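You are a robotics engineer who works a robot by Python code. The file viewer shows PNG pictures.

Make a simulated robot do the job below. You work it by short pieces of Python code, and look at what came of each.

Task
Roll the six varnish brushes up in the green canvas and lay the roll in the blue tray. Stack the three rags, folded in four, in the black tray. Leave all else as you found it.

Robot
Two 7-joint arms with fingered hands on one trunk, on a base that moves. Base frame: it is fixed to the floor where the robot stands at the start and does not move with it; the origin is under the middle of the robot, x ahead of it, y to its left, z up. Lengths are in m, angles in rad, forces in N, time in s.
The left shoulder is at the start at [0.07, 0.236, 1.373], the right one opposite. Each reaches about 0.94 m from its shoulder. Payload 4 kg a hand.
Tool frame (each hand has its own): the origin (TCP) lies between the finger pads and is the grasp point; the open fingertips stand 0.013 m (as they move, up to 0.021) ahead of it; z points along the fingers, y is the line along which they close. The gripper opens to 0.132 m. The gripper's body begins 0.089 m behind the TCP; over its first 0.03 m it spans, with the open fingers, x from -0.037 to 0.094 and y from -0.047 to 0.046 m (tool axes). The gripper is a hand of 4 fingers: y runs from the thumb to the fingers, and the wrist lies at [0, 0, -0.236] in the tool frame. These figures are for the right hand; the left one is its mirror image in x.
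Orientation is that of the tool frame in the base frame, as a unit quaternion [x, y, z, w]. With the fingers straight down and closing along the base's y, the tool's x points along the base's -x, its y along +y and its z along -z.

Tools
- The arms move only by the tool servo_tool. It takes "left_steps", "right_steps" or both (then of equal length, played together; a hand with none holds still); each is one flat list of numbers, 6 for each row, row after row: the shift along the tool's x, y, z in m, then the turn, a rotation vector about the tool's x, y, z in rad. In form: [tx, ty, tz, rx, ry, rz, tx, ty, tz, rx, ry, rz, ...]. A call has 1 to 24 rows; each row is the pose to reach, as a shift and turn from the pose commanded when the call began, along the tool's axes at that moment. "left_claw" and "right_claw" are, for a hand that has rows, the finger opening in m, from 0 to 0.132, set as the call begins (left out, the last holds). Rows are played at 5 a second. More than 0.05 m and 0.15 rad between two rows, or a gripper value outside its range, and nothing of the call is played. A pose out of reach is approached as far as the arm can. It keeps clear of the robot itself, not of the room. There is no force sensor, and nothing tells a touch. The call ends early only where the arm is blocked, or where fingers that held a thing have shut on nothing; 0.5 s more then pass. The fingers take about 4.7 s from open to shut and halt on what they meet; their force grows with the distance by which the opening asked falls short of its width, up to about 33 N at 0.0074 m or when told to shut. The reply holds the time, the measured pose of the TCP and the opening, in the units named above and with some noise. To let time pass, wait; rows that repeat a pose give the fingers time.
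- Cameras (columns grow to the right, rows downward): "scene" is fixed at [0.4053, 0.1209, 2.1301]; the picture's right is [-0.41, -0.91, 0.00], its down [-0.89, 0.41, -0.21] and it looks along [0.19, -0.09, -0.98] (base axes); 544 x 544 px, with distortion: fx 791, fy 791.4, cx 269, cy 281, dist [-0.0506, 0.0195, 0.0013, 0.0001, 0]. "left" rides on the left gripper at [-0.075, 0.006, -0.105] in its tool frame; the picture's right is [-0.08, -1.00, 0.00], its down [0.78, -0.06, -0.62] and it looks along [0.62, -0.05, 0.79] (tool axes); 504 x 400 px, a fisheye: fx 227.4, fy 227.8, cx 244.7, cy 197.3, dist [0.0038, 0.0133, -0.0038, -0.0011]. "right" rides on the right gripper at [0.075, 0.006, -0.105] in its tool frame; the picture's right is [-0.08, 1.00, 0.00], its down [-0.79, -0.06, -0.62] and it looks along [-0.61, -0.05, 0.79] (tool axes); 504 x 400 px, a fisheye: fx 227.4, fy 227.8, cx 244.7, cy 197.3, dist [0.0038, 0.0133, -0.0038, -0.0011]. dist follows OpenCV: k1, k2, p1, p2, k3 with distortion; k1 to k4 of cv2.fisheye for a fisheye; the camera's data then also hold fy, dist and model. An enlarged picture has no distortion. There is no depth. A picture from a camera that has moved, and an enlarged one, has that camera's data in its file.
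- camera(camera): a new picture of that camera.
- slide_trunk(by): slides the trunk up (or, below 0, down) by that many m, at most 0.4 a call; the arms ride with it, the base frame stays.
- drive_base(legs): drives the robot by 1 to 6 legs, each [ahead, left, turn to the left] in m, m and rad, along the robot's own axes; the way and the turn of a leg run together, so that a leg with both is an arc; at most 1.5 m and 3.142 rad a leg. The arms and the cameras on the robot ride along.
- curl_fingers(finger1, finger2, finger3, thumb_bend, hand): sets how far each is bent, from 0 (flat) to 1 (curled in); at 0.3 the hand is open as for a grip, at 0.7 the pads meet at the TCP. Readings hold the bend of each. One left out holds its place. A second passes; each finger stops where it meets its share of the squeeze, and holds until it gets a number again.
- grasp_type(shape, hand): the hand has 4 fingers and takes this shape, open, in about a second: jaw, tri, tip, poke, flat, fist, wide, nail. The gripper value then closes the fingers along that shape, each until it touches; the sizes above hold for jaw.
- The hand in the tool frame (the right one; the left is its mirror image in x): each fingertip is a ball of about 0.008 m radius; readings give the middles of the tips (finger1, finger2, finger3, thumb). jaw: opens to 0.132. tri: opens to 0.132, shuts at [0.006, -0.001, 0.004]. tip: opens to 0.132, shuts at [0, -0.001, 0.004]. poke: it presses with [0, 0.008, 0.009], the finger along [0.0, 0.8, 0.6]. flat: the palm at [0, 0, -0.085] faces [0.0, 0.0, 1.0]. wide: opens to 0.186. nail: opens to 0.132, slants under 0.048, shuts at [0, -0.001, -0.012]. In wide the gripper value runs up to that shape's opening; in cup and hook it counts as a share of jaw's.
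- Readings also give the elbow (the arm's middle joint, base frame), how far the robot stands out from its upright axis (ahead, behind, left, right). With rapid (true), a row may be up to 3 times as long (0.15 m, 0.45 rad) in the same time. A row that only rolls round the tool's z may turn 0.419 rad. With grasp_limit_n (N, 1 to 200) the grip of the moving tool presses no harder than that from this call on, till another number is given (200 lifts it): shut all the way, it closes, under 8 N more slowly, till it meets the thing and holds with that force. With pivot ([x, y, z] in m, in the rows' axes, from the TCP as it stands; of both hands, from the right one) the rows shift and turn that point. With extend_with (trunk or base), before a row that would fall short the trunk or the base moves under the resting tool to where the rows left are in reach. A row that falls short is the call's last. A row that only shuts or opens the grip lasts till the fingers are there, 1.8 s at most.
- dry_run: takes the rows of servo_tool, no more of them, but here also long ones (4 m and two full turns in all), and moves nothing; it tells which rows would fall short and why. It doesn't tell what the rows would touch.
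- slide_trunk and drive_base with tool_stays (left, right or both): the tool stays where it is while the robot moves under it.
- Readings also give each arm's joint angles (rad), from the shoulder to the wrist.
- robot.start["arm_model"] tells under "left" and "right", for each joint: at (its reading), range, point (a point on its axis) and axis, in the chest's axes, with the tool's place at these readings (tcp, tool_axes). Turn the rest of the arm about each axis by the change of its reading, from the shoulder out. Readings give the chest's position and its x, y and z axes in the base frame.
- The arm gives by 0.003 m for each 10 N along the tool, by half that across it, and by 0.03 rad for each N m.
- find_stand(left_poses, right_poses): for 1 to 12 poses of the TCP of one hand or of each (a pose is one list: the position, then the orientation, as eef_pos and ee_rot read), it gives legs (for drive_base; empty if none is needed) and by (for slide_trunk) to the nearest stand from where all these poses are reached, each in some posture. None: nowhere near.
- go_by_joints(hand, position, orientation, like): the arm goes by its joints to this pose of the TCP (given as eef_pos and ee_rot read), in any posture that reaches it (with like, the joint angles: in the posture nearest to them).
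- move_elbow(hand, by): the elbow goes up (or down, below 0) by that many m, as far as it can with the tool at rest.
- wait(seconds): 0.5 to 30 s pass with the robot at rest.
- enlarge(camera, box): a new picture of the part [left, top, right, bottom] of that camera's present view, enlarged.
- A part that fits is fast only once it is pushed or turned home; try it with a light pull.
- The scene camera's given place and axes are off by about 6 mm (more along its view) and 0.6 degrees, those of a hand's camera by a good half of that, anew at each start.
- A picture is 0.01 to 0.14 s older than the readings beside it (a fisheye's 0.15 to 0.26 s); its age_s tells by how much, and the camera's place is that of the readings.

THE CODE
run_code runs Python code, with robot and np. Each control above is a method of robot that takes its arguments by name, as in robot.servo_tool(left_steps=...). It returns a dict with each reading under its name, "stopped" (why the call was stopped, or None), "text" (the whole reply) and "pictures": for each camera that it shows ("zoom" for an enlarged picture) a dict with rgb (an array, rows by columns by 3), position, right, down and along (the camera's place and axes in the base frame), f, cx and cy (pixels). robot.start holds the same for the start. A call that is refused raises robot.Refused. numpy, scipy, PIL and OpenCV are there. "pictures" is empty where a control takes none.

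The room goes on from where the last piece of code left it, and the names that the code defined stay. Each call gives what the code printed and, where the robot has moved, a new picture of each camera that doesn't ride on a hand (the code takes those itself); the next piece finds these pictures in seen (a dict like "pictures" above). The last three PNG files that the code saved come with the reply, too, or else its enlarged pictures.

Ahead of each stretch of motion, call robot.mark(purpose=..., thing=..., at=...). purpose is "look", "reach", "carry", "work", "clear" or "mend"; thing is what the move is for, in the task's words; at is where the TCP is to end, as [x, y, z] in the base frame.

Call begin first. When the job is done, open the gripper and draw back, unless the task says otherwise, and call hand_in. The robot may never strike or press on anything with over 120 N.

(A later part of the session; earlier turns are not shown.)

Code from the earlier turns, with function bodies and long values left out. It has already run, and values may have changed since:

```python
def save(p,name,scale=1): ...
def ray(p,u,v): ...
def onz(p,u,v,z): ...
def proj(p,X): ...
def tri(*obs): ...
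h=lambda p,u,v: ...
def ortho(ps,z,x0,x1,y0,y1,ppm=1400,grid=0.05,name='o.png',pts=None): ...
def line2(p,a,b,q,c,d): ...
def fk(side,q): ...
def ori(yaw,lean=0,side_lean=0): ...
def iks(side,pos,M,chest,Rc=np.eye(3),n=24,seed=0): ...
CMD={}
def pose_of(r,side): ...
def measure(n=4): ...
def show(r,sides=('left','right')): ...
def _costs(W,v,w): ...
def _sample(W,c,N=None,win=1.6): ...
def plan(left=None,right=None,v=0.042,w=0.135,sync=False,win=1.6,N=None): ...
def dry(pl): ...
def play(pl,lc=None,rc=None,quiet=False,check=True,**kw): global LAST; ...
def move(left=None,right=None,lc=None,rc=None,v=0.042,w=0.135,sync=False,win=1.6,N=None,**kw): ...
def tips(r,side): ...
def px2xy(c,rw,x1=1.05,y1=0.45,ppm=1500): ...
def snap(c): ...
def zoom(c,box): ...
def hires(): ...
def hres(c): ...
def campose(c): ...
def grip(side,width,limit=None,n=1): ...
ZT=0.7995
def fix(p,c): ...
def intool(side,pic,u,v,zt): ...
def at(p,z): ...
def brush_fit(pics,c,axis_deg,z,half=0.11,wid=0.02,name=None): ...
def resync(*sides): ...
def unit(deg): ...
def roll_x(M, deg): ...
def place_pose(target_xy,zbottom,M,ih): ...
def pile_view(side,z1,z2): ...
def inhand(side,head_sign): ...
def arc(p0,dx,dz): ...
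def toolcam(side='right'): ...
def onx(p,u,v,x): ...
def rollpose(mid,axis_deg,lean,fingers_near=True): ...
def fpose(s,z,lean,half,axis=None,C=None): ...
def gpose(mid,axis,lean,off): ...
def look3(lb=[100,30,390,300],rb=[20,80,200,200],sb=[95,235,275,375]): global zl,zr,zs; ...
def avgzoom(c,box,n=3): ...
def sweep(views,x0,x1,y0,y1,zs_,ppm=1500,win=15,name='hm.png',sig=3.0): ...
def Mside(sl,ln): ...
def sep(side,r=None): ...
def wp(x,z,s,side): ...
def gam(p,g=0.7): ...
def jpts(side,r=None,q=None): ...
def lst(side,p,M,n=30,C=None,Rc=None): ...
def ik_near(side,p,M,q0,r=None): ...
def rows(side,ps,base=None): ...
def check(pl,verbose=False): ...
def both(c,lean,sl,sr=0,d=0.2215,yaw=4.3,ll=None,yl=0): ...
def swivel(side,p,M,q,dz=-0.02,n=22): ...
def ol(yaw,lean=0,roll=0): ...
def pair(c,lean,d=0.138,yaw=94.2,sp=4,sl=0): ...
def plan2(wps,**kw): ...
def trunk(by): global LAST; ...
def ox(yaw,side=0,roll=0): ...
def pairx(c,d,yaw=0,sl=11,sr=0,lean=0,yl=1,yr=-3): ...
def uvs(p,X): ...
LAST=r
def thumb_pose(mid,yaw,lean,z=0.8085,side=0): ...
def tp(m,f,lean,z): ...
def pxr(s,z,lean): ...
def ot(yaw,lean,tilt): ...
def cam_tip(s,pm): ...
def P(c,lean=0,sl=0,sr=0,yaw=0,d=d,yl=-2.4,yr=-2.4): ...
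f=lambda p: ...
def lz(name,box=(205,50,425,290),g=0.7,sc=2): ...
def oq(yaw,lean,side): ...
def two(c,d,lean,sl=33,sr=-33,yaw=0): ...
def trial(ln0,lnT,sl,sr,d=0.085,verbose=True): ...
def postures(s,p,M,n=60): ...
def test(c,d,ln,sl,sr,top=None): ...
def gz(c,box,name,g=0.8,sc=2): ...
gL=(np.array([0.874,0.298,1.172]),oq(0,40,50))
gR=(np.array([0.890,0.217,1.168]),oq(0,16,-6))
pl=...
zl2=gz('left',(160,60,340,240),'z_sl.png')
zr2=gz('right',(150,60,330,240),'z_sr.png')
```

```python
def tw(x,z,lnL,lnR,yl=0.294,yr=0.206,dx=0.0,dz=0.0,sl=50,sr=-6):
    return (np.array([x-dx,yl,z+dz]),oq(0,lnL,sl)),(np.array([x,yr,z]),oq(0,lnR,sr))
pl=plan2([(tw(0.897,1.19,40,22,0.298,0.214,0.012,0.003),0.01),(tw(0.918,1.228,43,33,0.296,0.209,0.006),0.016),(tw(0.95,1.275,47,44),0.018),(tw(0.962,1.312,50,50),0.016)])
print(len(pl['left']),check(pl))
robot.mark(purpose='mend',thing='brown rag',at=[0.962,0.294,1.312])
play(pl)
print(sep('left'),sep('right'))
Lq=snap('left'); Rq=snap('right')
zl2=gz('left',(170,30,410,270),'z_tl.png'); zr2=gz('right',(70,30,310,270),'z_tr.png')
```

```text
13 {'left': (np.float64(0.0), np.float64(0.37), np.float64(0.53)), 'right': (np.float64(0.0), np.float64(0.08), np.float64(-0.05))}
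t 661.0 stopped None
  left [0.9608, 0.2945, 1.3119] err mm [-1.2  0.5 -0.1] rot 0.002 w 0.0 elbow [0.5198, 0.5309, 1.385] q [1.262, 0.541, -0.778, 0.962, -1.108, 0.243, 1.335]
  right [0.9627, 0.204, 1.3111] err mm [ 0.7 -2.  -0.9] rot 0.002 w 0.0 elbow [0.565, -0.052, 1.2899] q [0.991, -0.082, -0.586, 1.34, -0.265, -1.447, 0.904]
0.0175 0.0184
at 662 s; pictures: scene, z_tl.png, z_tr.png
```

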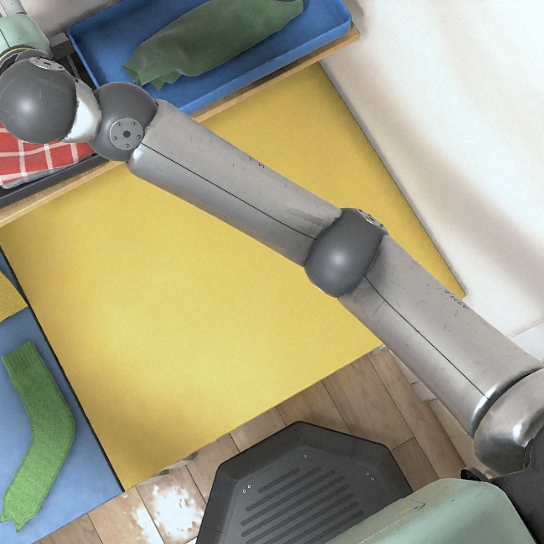

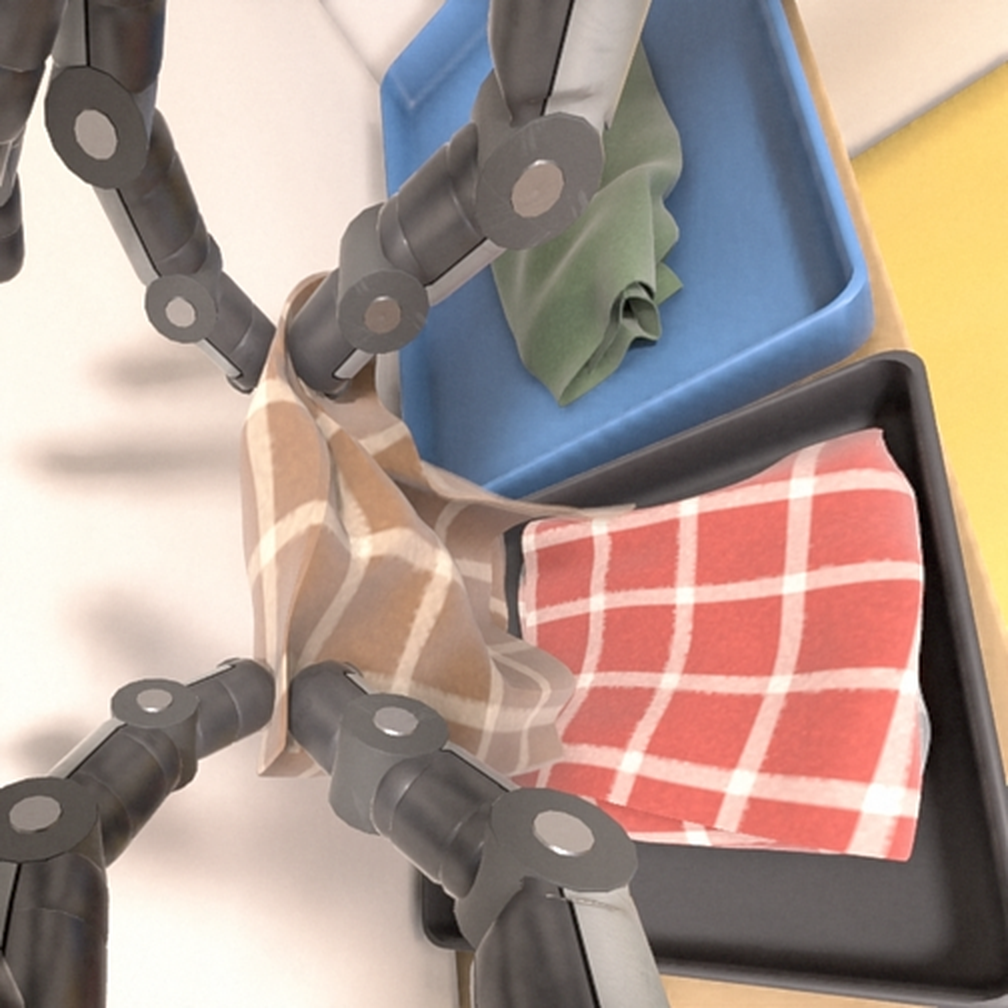

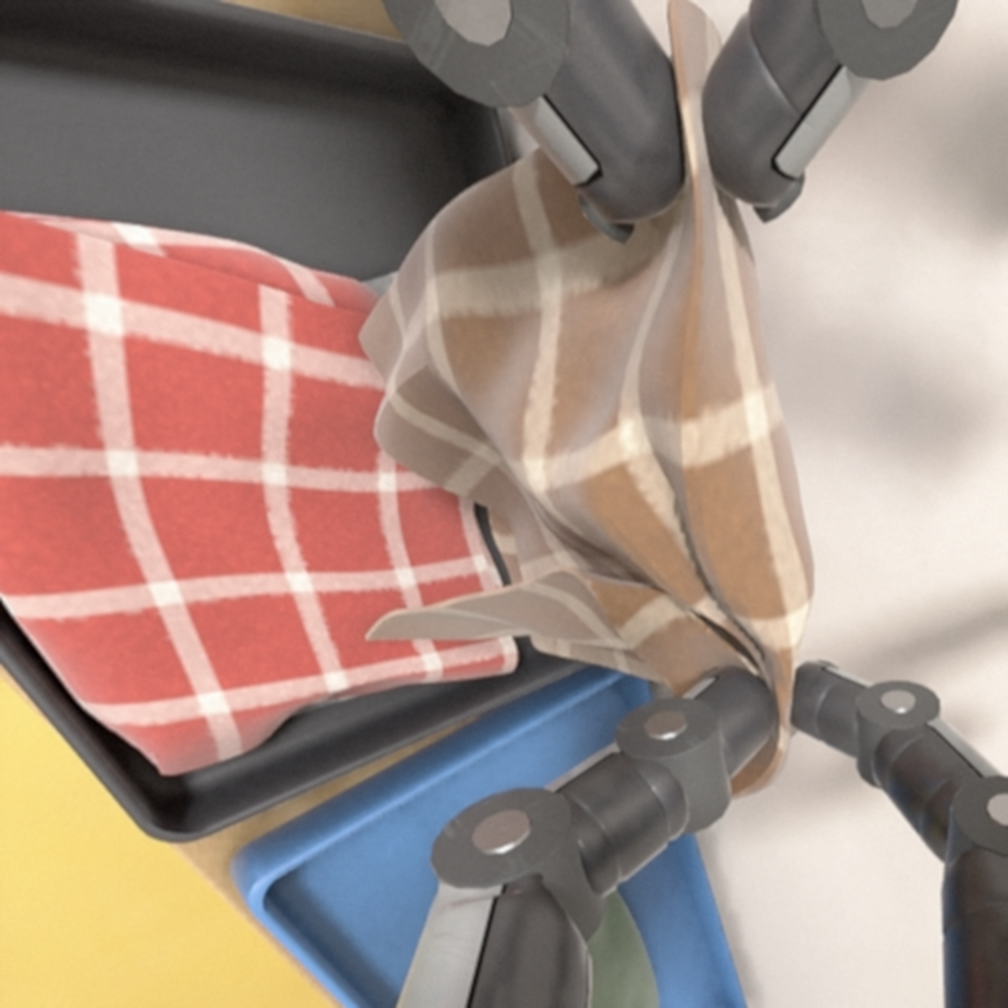

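```python
for k,(l,r) in {'open corner':((637,507),(368,637)),'3,3':((265,548),(762,410)),'4,3':((360,548),(630,440)),'5,3':((440,558),(538,475)),'5,4':((402,692),(548,277)),'6,4':((490,725),(435,295)),
  'fold bottom a':((575,690),(378,430)),'fold corner':((567,758),(360,340)),'b':((553,685),(395,400)),'c':((508,652),(475,470)),'edge s6':((455,503),(570,585)),'edge7':((570,510),(470,610))}.items():
    print(k,tri(h(zl2,*l),h(zr2,*r)))
zl3=gz('left',(240,110,350,220),'z_ul.png'); zr3=gz('right',(140,70,260,190),'z_ur.png')
```

```text
open corner (array([0.9232, 0.2152, 1.2093]), [0.0001, 0.0001])
3,3 (array([0.9607, 0.2611, 1.3194]), [0.0006, 0.0006])
4,3 (array([0.9482, 0.2586, 1.3031]), [0.0012, 0.0012])
5,3 (array([0.9433, 0.2535, 1.2808]), [0.001, 0.001])
5,4 (array([0.9565, 0.2823, 1.2769]), [0.0007, 0.0007])
6,4 (array([0.953 , 0.2835, 1.2414]), [0.0006, 0.0006])
fold bottom a (array([0.9526, 0.2595, 1.1848]), [0.0001, 0.0001])
fold corner (array([0.96  , 0.2805, 1.1752]), [0.0002, 0.0002])
b (array([0.9481, 0.2662, 1.214 ]), [0.0003, 0.0003])
c (array([0.9673, 0.2477, 1.2023]), [0.0, 0.0])
edge s6 (array([0.9511, 0.2285, 1.2643]), [0.0008, 0.0008])
edge7 (array([0.9385, 0.2201, 1.2296]), [0.0038, 0.0038])
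at 662 s; pictures: z_ul.png, z_ur.png
```

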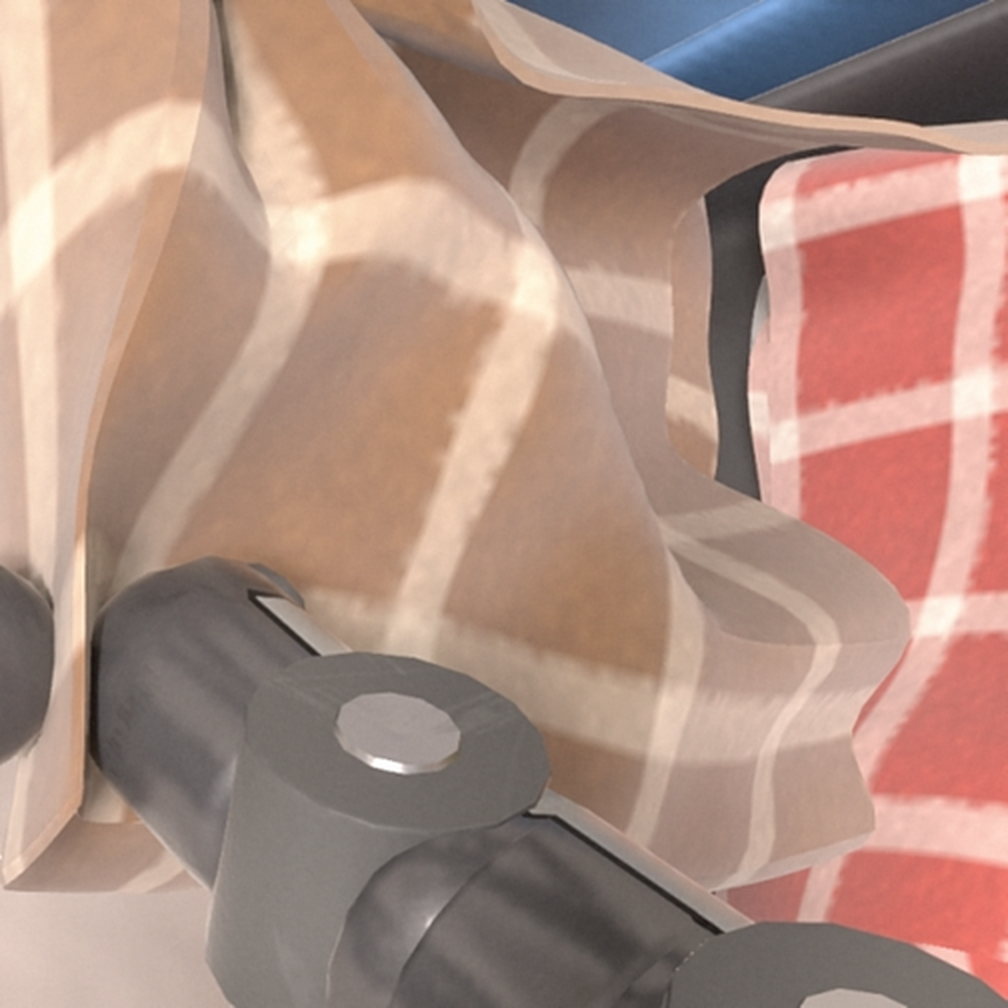

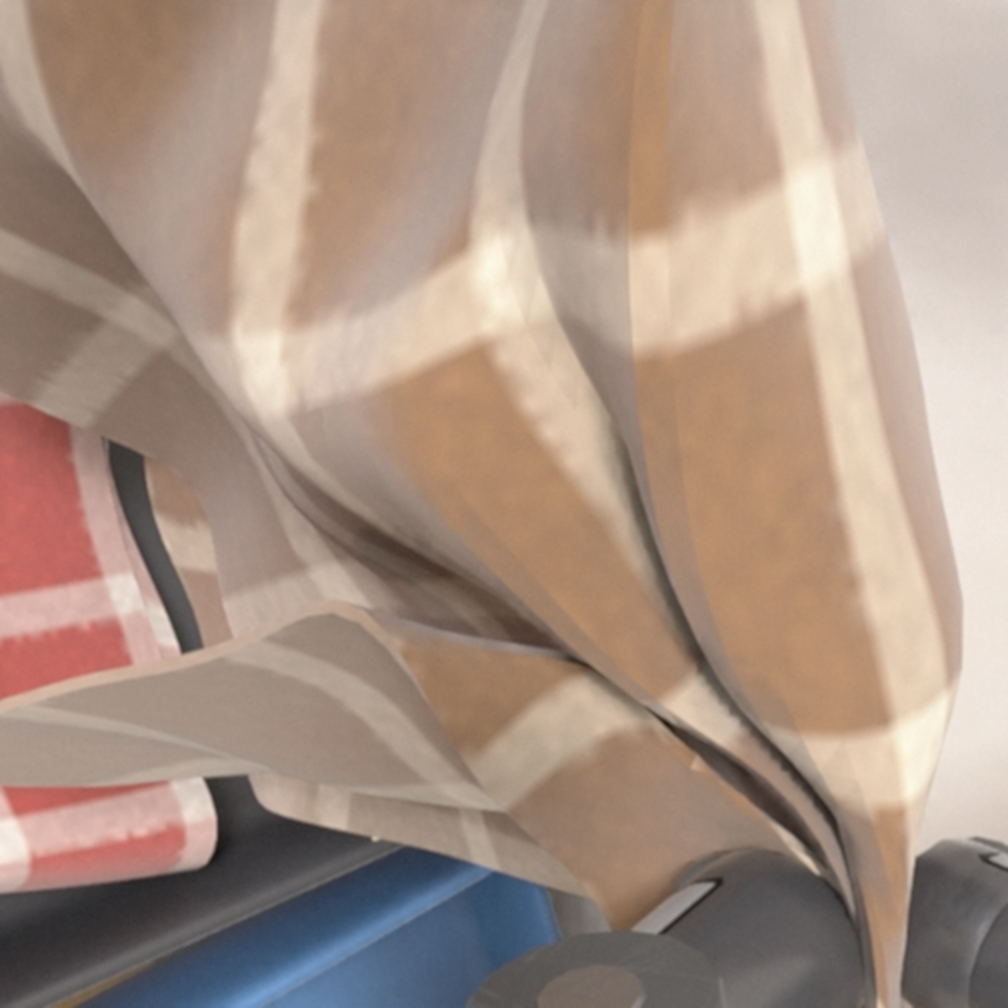

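```python
def tc(x,yc,z,ln,sl=50,sr=-6,d=0.088): return tw(x,z,ln,ln,yc+d/2,yc-d/2,sl=sl,sr=sr)
wd=[(tc(0.88,0.24,1.333,50),0.03),(tc(0.775,0.20,1.30,50),0.035),(tc(0.705,0.16,1.17,40,48,-8),0.04),(tc(0.64,0.135,1.04,20,45,-10),0.035),(tc(0.605,0.13,0.96,6,42,-14),0.025)]
wr=[(tc(0.615,0.13,0.93,2,42,-14),0.016),(tc(0.66,0.13,0.903,0,42,-14),0.018),(tc(0.70,0.13,0.868,-3,42,-14),0.018),(tc(0.728,0.13,0.838,-4,42,-14),0.015)]
pl=plan2(wd+wr)
print(len(pl['left']),check(pl,True)); print(dry(pl))
```

```text
left [0.953 0.293 1.314] [ 1.25  0.55 -0.77  0.99 -1.11  0.23  1.35] [0.52 0.54 1.38] 0.0
left [0.899 0.286 1.328] [ 1.11  0.67 -0.66  1.35 -1.11  0.15  1.53] [0.48 0.57 1.35] 0.0
left [0.838 0.268 1.32 ] [ 0.95  0.77 -0.58  1.67 -1.06  0.08  1.68] [0.44 0.6  1.33] 0.0
left [0.778 0.244 1.295] [ 0.78  0.84 -0.54  1.93 -0.99  0.01  1.78] [0.4  0.61 1.3 ] 0.0
left [0.739 0.223 1.233] [ 0.64  0.86 -0.57  2.03 -0.93 -0.08  1.8 ] [0.38 0.61 1.28] 0.0
left [0.703 0.204 1.166] [ 0.52  0.85 -0.63  2.06 -0.89 -0.16  1.8 ] [0.36 0.61 1.26] 0.0
left [0.672 0.191 1.104] [ 0.47  0.81 -0.69  2.03 -0.92 -0.2   1.85] [0.35 0.6  1.24] 0.0
left [0.642 0.18  1.044] [ 0.44  0.76 -0.76  1.95 -0.95 -0.22  1.89] [0.35 0.58 1.23] 0.0
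left [0.621 0.176 0.996] [ 0.44  0.72 -0.81  1.86 -1.   -0.22  1.93] [0.35 0.57 1.21] 0.0
left [0.608 0.174 0.954] [ 0.45  0.66 -0.86  1.73 -1.05 -0.2   1.94] [0.36 0.55 1.21] 0.0
left [0.622 0.174 0.926] [ 0.5   0.59 -0.89  1.56 -1.07 -0.15  1.9 ] [0.38 0.54 1.2 ] 0.0
left [0.652 0.174 0.907] [ 0.57  0.52 -0.92  1.36 -1.09 -0.1   1.83] [0.41 0.51 1.2 ] 0.0
left [0.68  0.174 0.885] [ 0.66  0.42 -0.97  1.11 -1.1  -0.03  1.75] [0.44 0.48 1.21] 0.0
left [0.705 0.174 0.862] [ 0.76  0.3  -1.04  0.81 -1.1   0.08  1.64] [0.47 0.45 1.22] 0.0
left [0.725 0.174 0.842] [ 0.89  0.15 -1.28  0.44 -1.04  0.34  1.59] [0.51 0.39 1.24] 0.0001
left [0.728 0.174 0.838] [ 0.92  0.1  -1.39  0.36 -1.01  0.45  1.62] [0.51 0.38 1.25] 0.0
right [0.953 0.205 1.314] [ 0.98 -0.08 -0.59  1.36 -0.27 -1.47  0.91] [ 0.57 -0.05  1.29] 0.0
right [0.899 0.198 1.328] [ 0.89 -0.08 -0.58  1.59 -0.28 -1.62  0.91] [ 0.55 -0.05  1.26] 0.0
right [0.838 0.18  1.32 ] [ 0.77 -0.04 -0.6   1.84 -0.28 -1.75  0.92] [ 0.53 -0.07  1.23] 0.0
right [0.778 0.156 1.295] [ 0.63  0.03 -0.64  2.07 -0.28 -1.84  0.95] [ 0.49 -0.09  1.19] 0.0
right [0.739 0.135 1.233] [ 0.45  0.1  -0.64  2.17 -0.27 -1.81  0.94] [ 0.44 -0.12  1.16] 0.0
right [0.703 0.116 1.166] [ 0.27  0.15 -0.61  2.23 -0.25 -1.75  0.91] [ 0.39 -0.15  1.13] 0.0
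right [0.672 0.103 1.104] [ 0.09  0.09 -0.51  2.21 -0.21 -1.72  0.77] [ 0.33 -0.13  1.11] 0.0
right [0.642 0.092 1.044] [-0.06 -0.01 -0.39  2.15 -0.19 -1.7   0.61] [ 0.28 -0.1   1.11] 0.0
right [0.621 0.088 0.996] [-0.14 -0.13 -0.26  2.07 -0.19 -1.7   0.46] [ 0.25 -0.07  1.11] 0.0
right [0.608 0.086 0.954] [-0.16 -0.23 -0.15  1.96 -0.19 -1.7   0.35] [ 0.24 -0.04  1.12] 0.0
right [0.622 0.086 0.926] [-0.09 -0.25 -0.1   1.82 -0.18 -1.69  0.32] [ 0.26 -0.03  1.12] 0.0
right [0.652 0.086 0.907] [ 0.01 -0.26 -0.05  1.67 -0.18 -1.66  0.3 ] [ 0.3  -0.03  1.12] 0.0
right [0.68  0.086 0.885] [ 0.12 -0.26 -0.    1.49 -0.17 -1.61  0.28] [ 0.33 -0.03  1.13] 0.0
right [0.705 0.086 0.862] [ 0.22 -0.25  0.03  1.31 -0.16 -1.55  0.27] [ 0.37 -0.03  1.13] 0.0
right [0.725 0.086 0.842] [ 0.3  -0.23  0.06  1.14 -0.16 -1.48  0.26] [ 0.39 -0.03  1.14] 0.0
right [0.728 0.086 0.838] [ 0.32 -0.23  0.06  1.11 -0.16 -1.47  0.26] [ 0.4  -0.03  1.15] 0.0
30 {'left': (np.float64(0.0001), np.float64(0.32), np.float64(0.38)), 'right': (np.float64(0.0), np.float64(0.14), np.float64(-0.15))}
right hand would fall short: row 19, 20, 21, 22, 23, 24 (row 19: the arm would meet the robot's body; short by 0.024 m and 0.017 rad; another posture of the arm reaches the last pose; with extend_with the robot looks for a place from which the rows are in reach)
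left fingertips at the last pose, as now bent (base frame): [[0.806, 0.154, 0.845], [0.737, 0.169, 0.832], [0.803, 0.189, 0.815], [0.72, 0.17, 0.834]]
right fingertips at the last pose, as now bent (base frame): [[0.818, 0.107, 0.838], [0.739, 0.087, 0.83], [0.805, 0.064, 0.823], [0.722, 0.086, 0.834]]
at 662 s; pictures: scene
```

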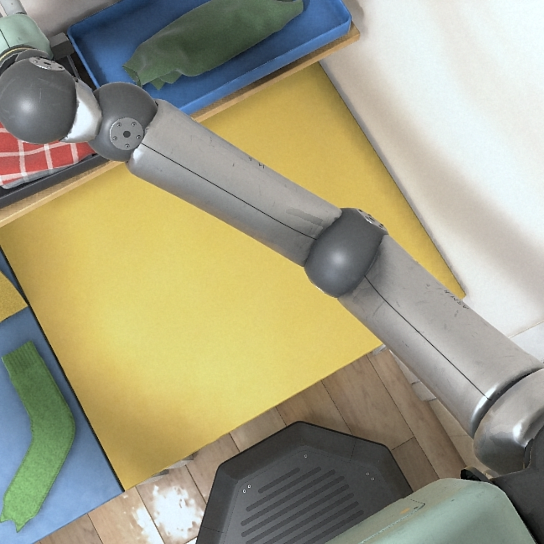

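```python
yc=0.085
wd=[(tc(0.88,0.235,1.333,50),0.03),(tc(0.775,0.19,1.30,50),0.035),(tc(0.705,0.145,1.17,40,49,-5),0.04),(tc(0.635,0.10,1.04,20,48,-5),0.035),(tc(0.595,yc,0.962,6,48,-5),0.025)]
wr=[(tc(0.603,yc,0.932,3,48,-5),0.016),(tc(0.645,yc,0.906,1,48,-5),0.018),(tc(0.683,yc,0.873,0,48,-5),0.018),(tc(0.705,yc,0.848,0,48,-5),0.015)]
pl=plan2(wd+wr)
print(len(pl['left']),check(pl)); print(dry(pl))
print({k:v for k,v in LAST.items() if 'bend' in k or 'curl' in k})
```

```text
30 {'left': (np.float64(0.0), np.float64(0.36), np.float64(0.42)), 'right': (np.float64(0.0), np.float64(0.17), np.float64(-0.15))}
every row is in reach
left fingertips at the last pose, as now bent (base frame): [[0.783, 0.11, 0.862], [0.715, 0.123, 0.843], [0.782, 0.142, 0.829], [0.697, 0.125, 0.844]]
right fingertips at the last pose, as now bent (base frame): [[0.795, 0.063, 0.85], [0.717, 0.041, 0.84], [0.783, 0.018, 0.841], [0.699, 0.041, 0.843]]
{'left_bend': [0.26, 0.68, 0.27, 0.7], 'right_bend': [0.14, 0.68, 0.27, 0.7]}
at 662 s; pictures: scene
```

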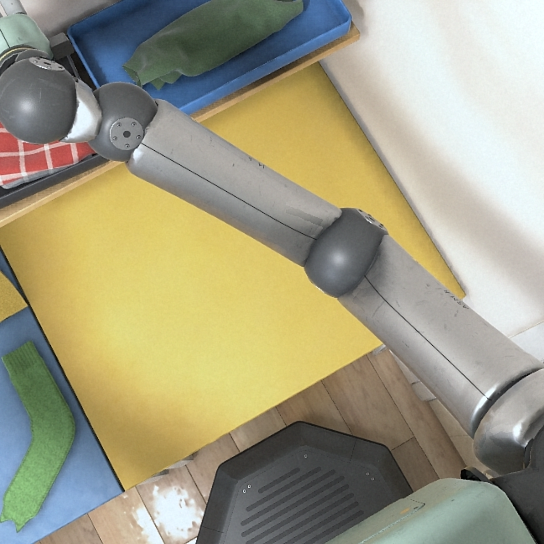

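```python
pl=plan2(wd)
robot.mark(purpose='mend',thing='brown rag',at=[0.595,0.129,0.962])
play(pl)
print(sep('left'),sep('right'))
zl2=gz('left',(130,10,370,250),'z_vl.png'); zr2=gz('right',(110,10,350,250),'z_vr.png')
```

```text
t 666.7 stopped None
  left [0.5952, 0.1285, 0.9615] err mm [ 0.2 -0.5 -0.5] rot 0.007 w 0.0 elbow [0.3509, 0.538, 1.189] q [0.393, 0.609, -0.853, 1.749, -0.977, -0.188, 1.909]
  right [0.5959, 0.0407, 0.9609] err mm [ 0.9 -0.3 -1.1] rot 0.005 w 0.0 elbow [0.2449, -0.11, 1.1092] q [-0.145, -0.007, -0.311, 2.039, -0.061, -1.772, 0.433]
0.0162 0.0184
at 668 s; pictures: scene, z_vl.png, z_vr.png
```

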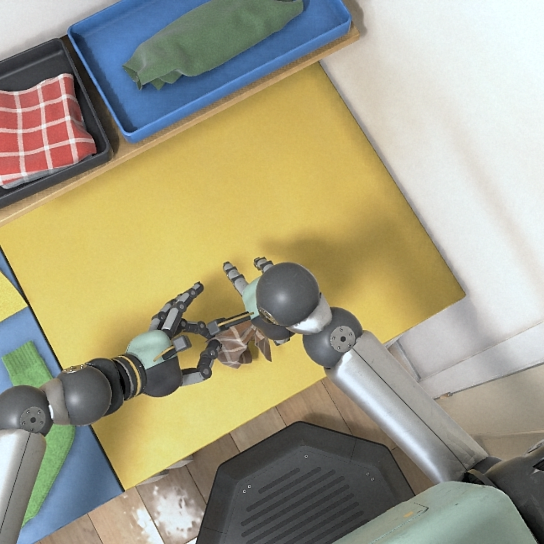

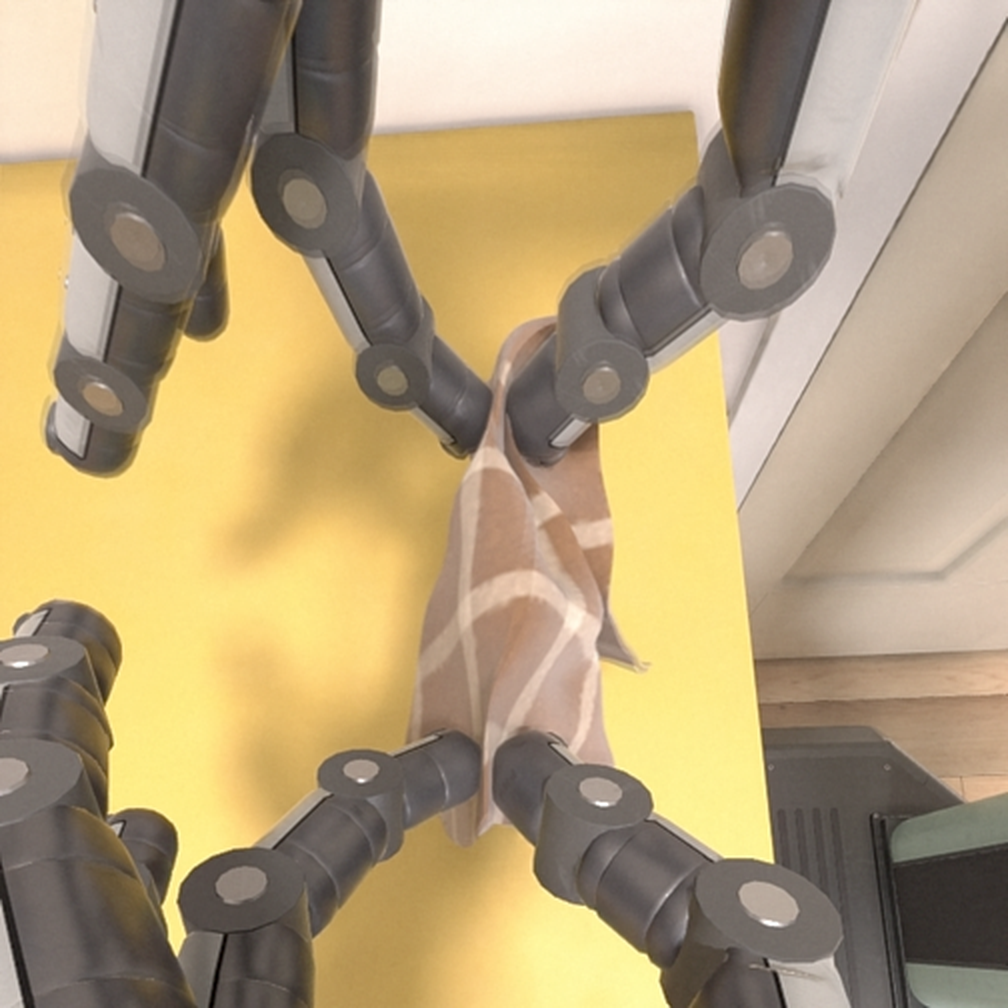

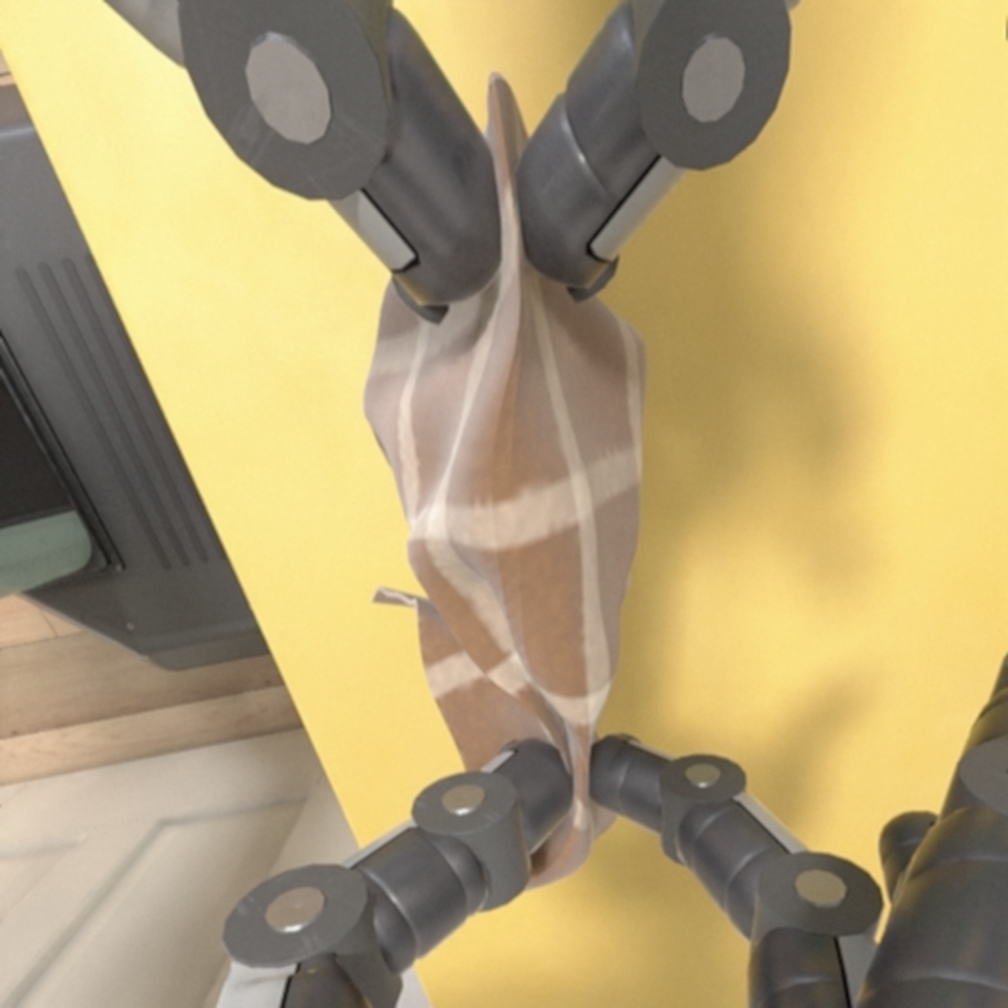

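```python
zs=gz('scene',(195,290,295,390),'z_ws.png',g=0.9)
print(tri(h(zl2,645,668),h(zr2,375,597)))
```

```text
(array([0.5456, 0.0619, 0.8677]), [0.0001, 0.0001])
at 671 s; pictures: z_ws.png
```

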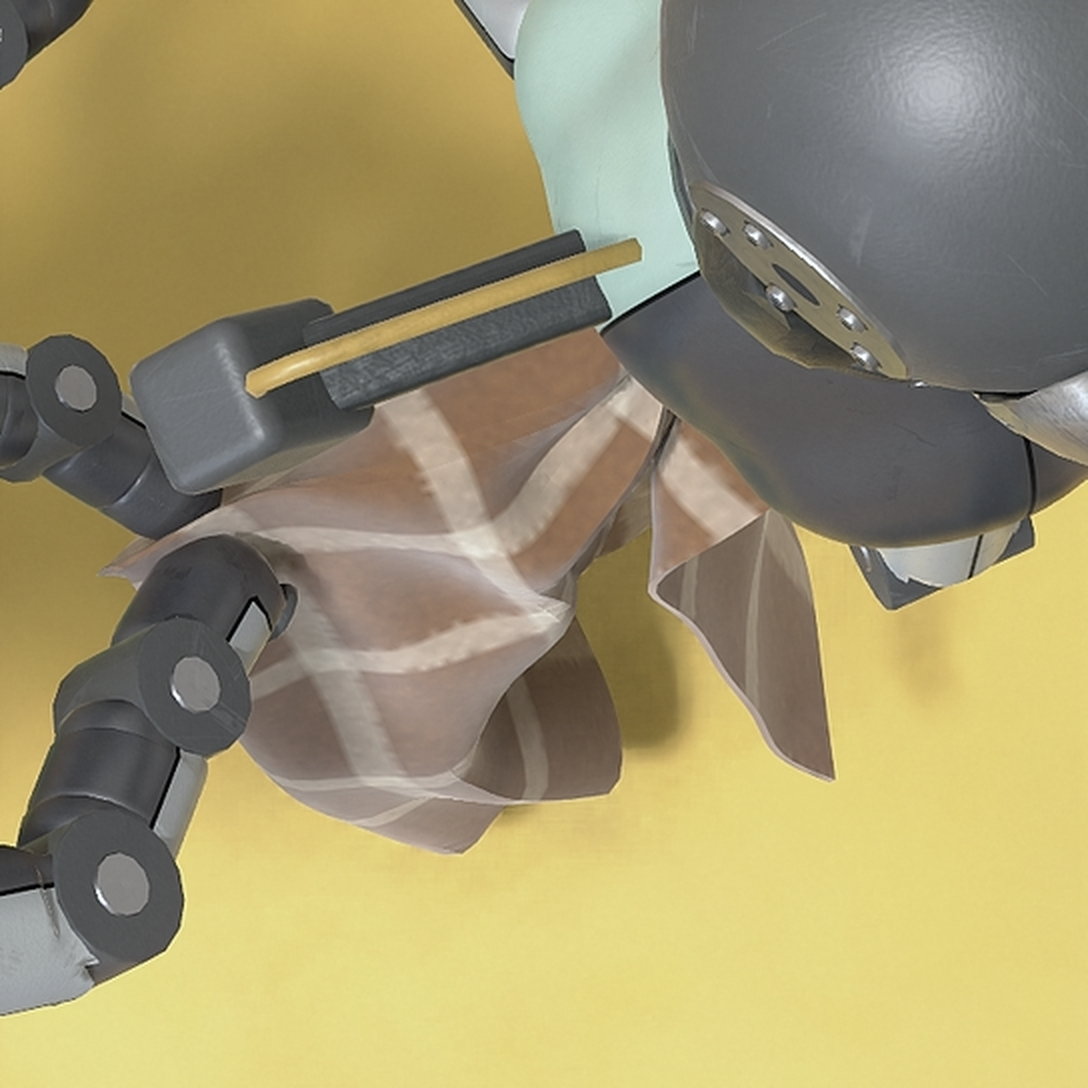

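```python
wr=[(tc(0.598,yc,0.925,3,48,-5),0.016),(tc(0.628,yc,0.899,1,48,-5),0.016),(tc(0.675,yc,0.871,0,48,-5),0.018),(tc(0.708,yc,0.847,0,48,-5),0.014)]
pl=plan2(wr)
robot.mark(purpose='mend',thing='brown rag',at=[0.708,0.129,0.847])
play(pl)
print(sep('left'),sep('right'))
zl2=gz('left',(170,20,430,280),'z_xl.png'); zr2=gz('right',(50,10,330,290),'z_xr.png')
Z=hires(); ortho(Z,ZT+0.015,0.52,0.80,-0.06,0.24,ppm=3300,name='o_x.png');
```

```text
t 674.9 stopped None
  left [0.7078, 0.1283, 0.8459] err mm [-0.2 -0.7 -1.1] rot 0.005 w 0.0 elbow [0.4682, 0.414, 1.209] q [0.724, 0.213, -1.033, 0.686, -1.007, 0.169, 1.529]
  right [0.7092, 0.0401, 0.8461] err mm [ 1.2 -0.9 -0.9] rot 0.002 w 0.0 elbow [0.359, -0.0713, 1.1252] q [0.194, -0.11, -0.14, 1.335, -0.063, -1.517, 0.295]
0.0162 0.0184
at 675 s; pictures: scene, z_xl.png, z_xr.png, o_x.png
```

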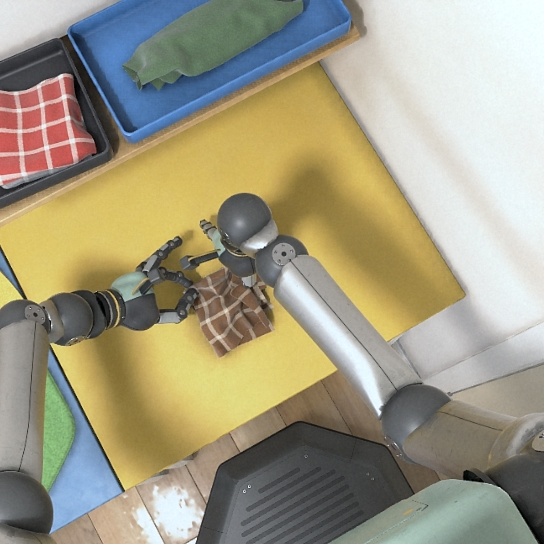

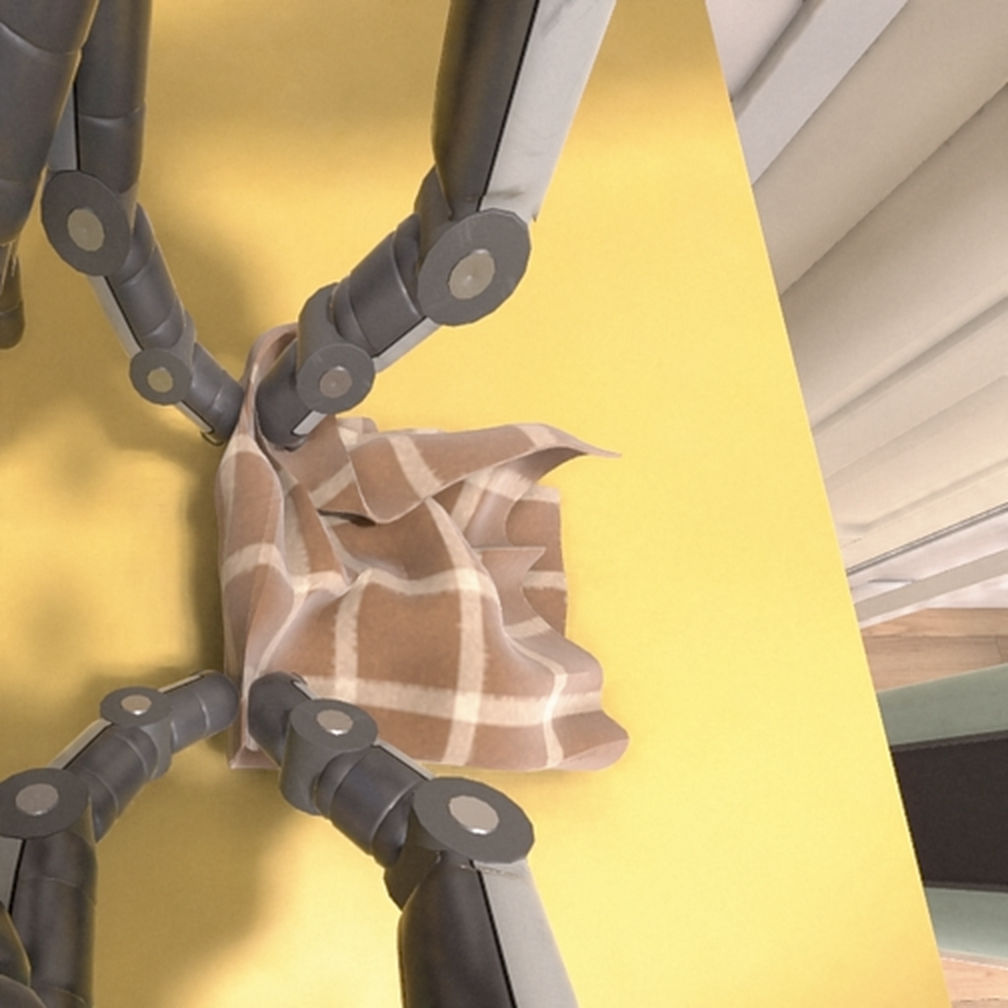

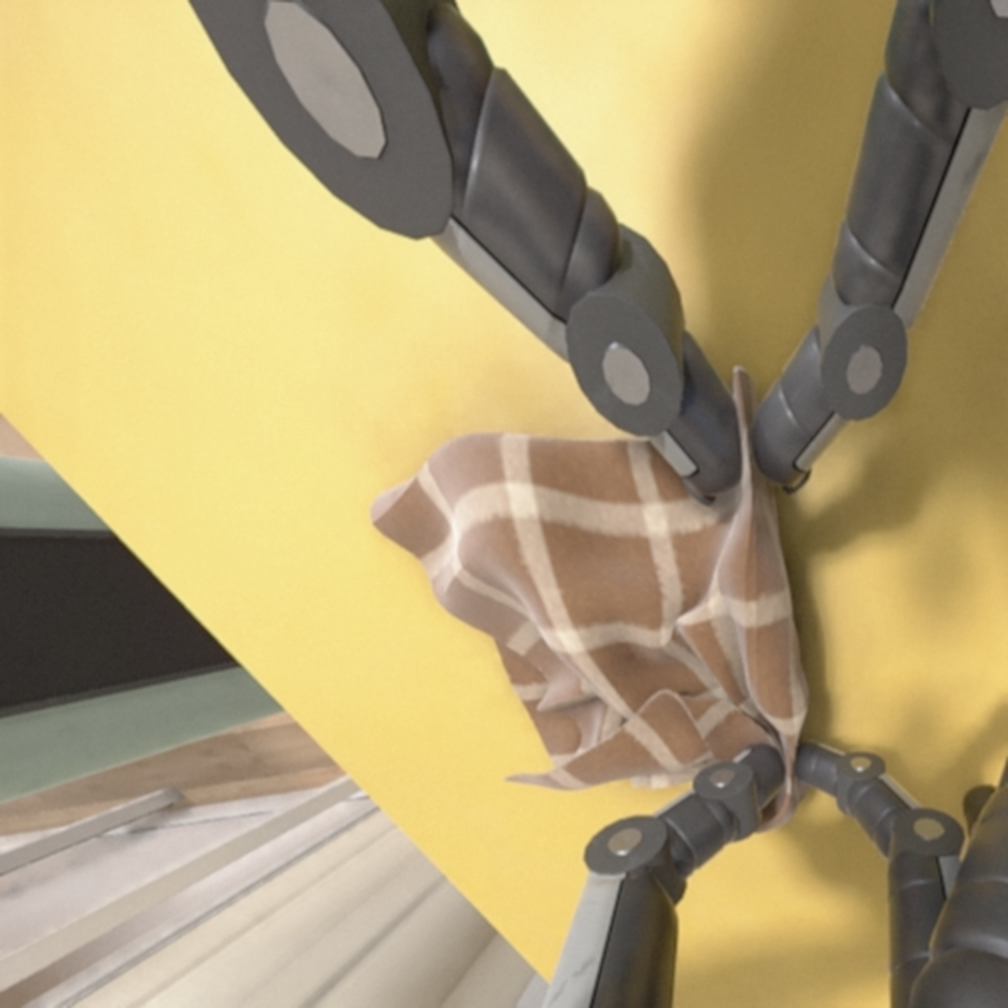

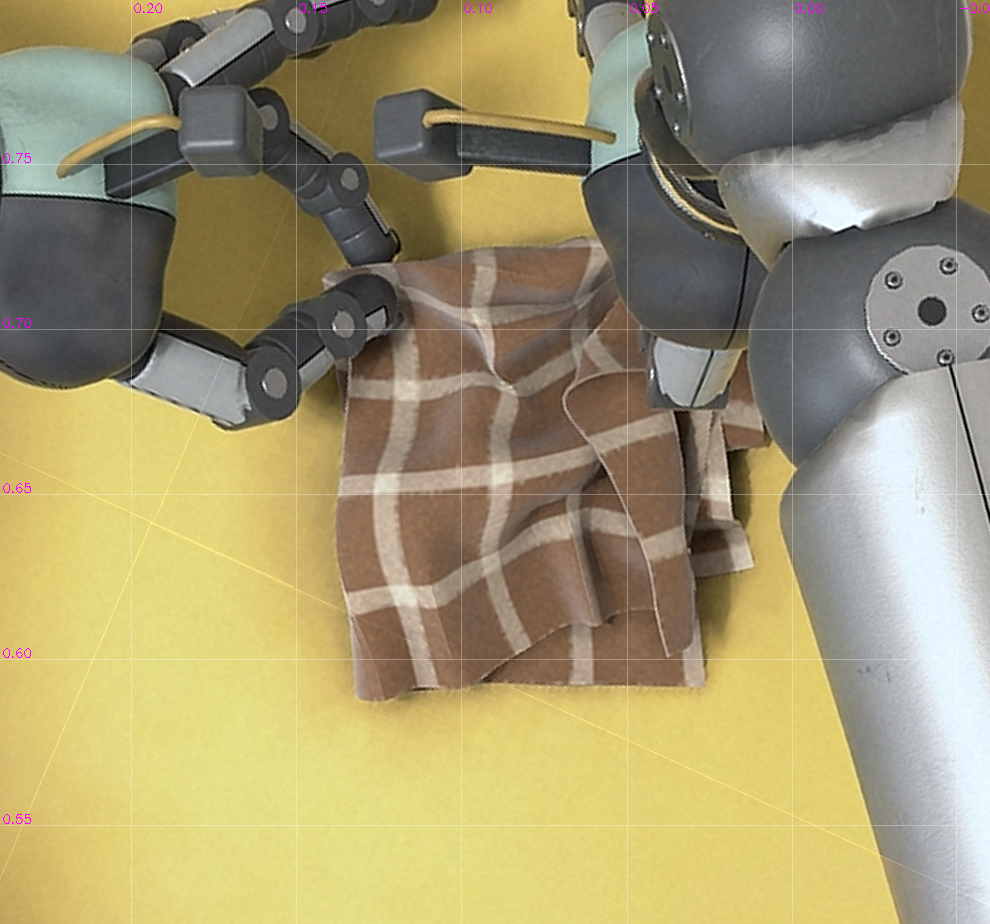

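```python
p,M=CMD['right']
move(right=[(p,None,0.01,2),(p+[0,-0.012,0.04],None,0.014)],rc=0.04)
zl2=gz('left',(170,20,430,280),'z_yl.png'); zr2=gz('right',(70,10,310,250),'z_yr.png')
Z=hires(); ortho(Z,ZT+0.015,0.52,0.80,-0.06,0.24,ppm=3300,name='o_y.png');
```

```text
t 677.4 stopped None
  right [0.7088, 0.0281, 0.886] err mm [ 0.8 -0.9 -1. ] rot 0.002 w 0.0403 elbow [0.354, -0.072, 1.123] q [0.176, -0.11, -0.113, 1.47, -0.072, -1.635, 0.278]
at 677 s; pictures: scene, z_yl.png, z_yr.png, o_y.png
```

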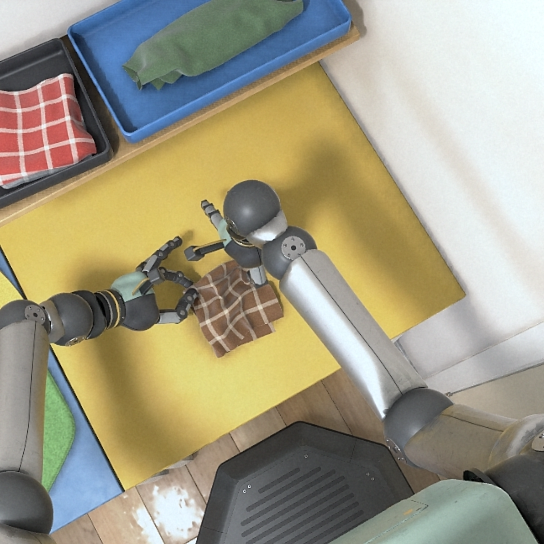

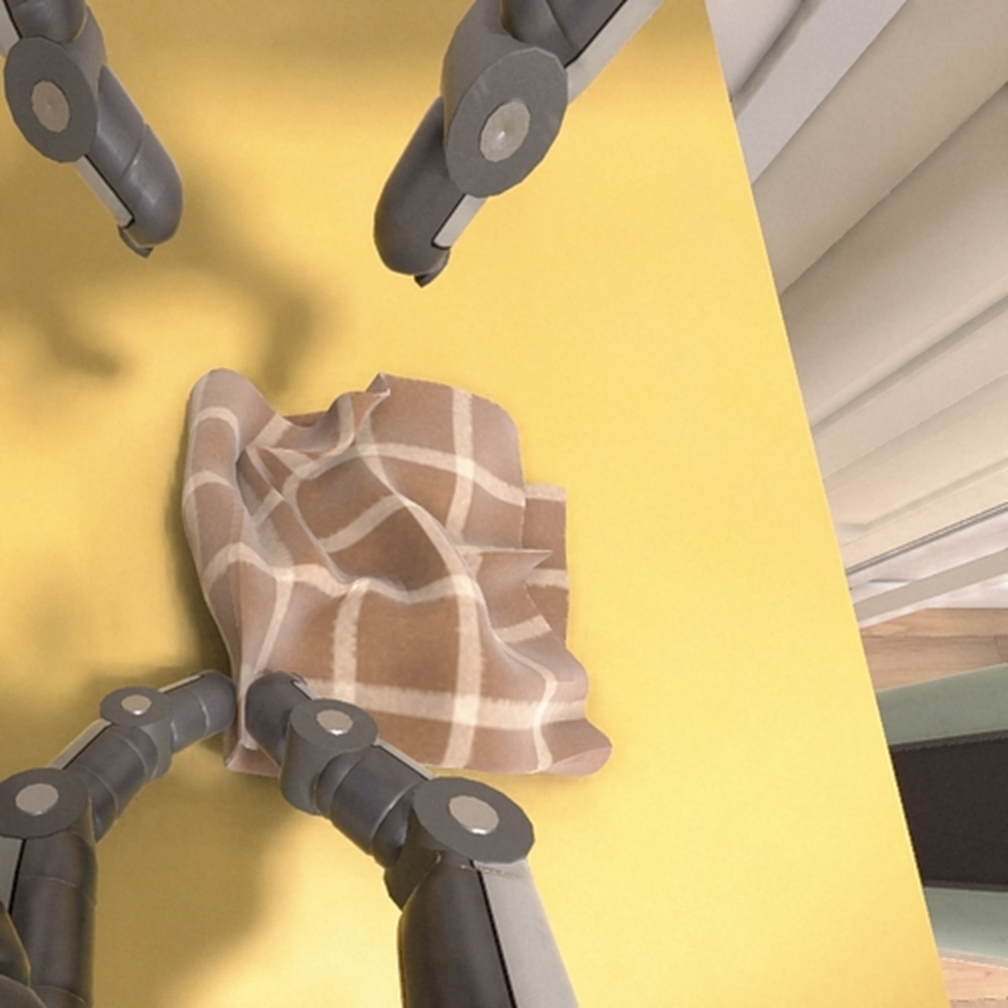

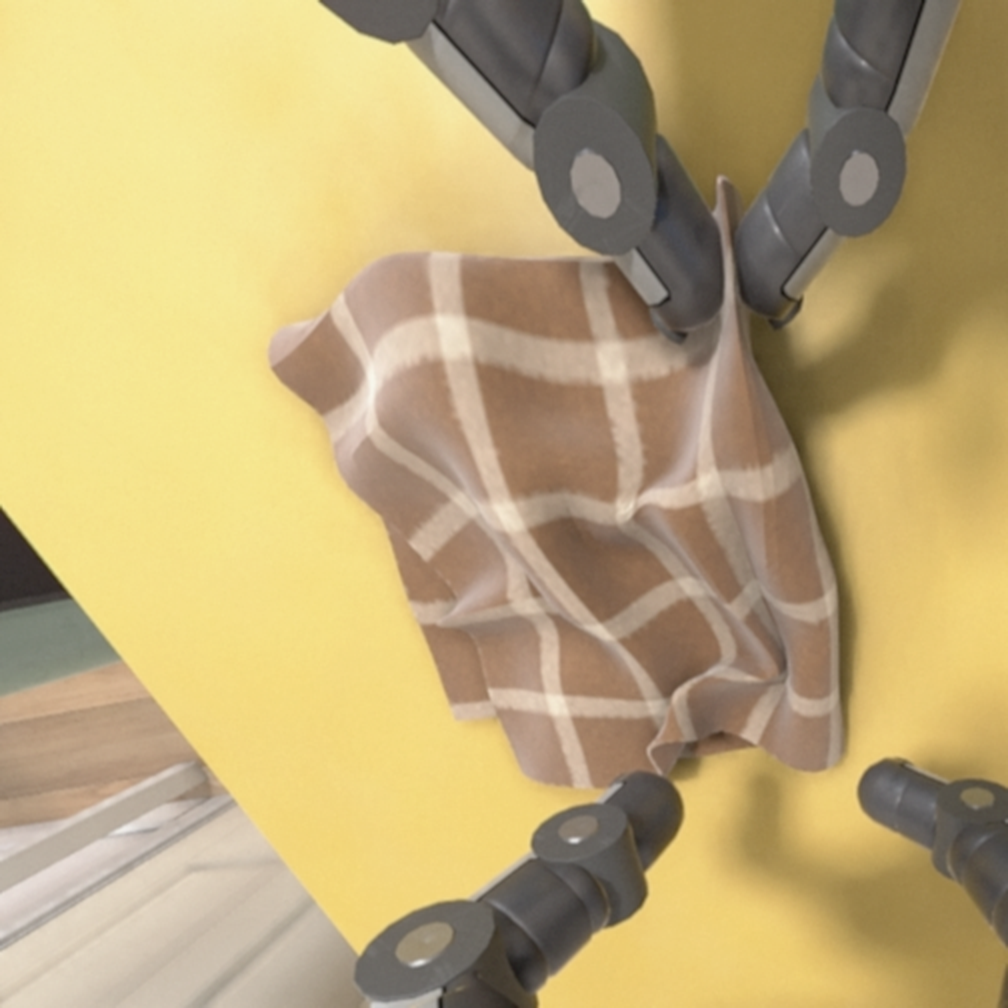

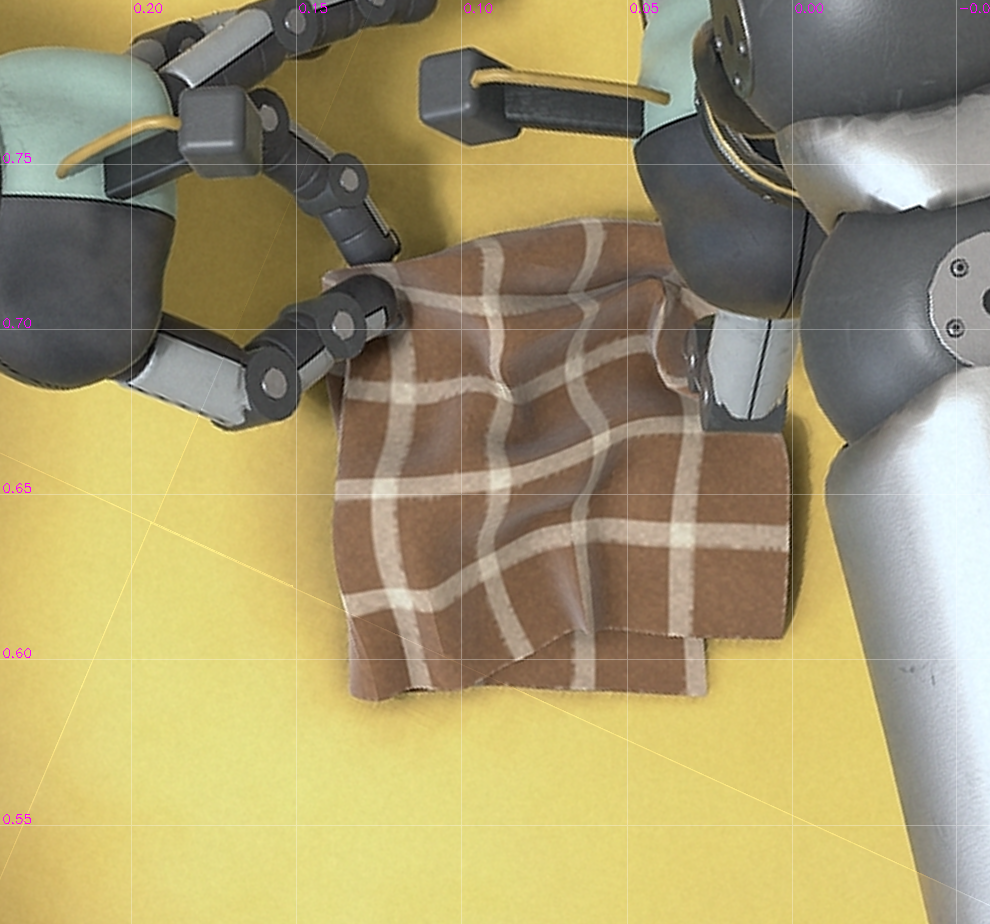

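```python
zl3=gz('left',(205,100,305,200),'z_zl.png'); zr3=gz('right',(185,120,285,220),'z_zr.png')
```

```text
at 677 s; pictures: z_zl.png, z_zr.png
```

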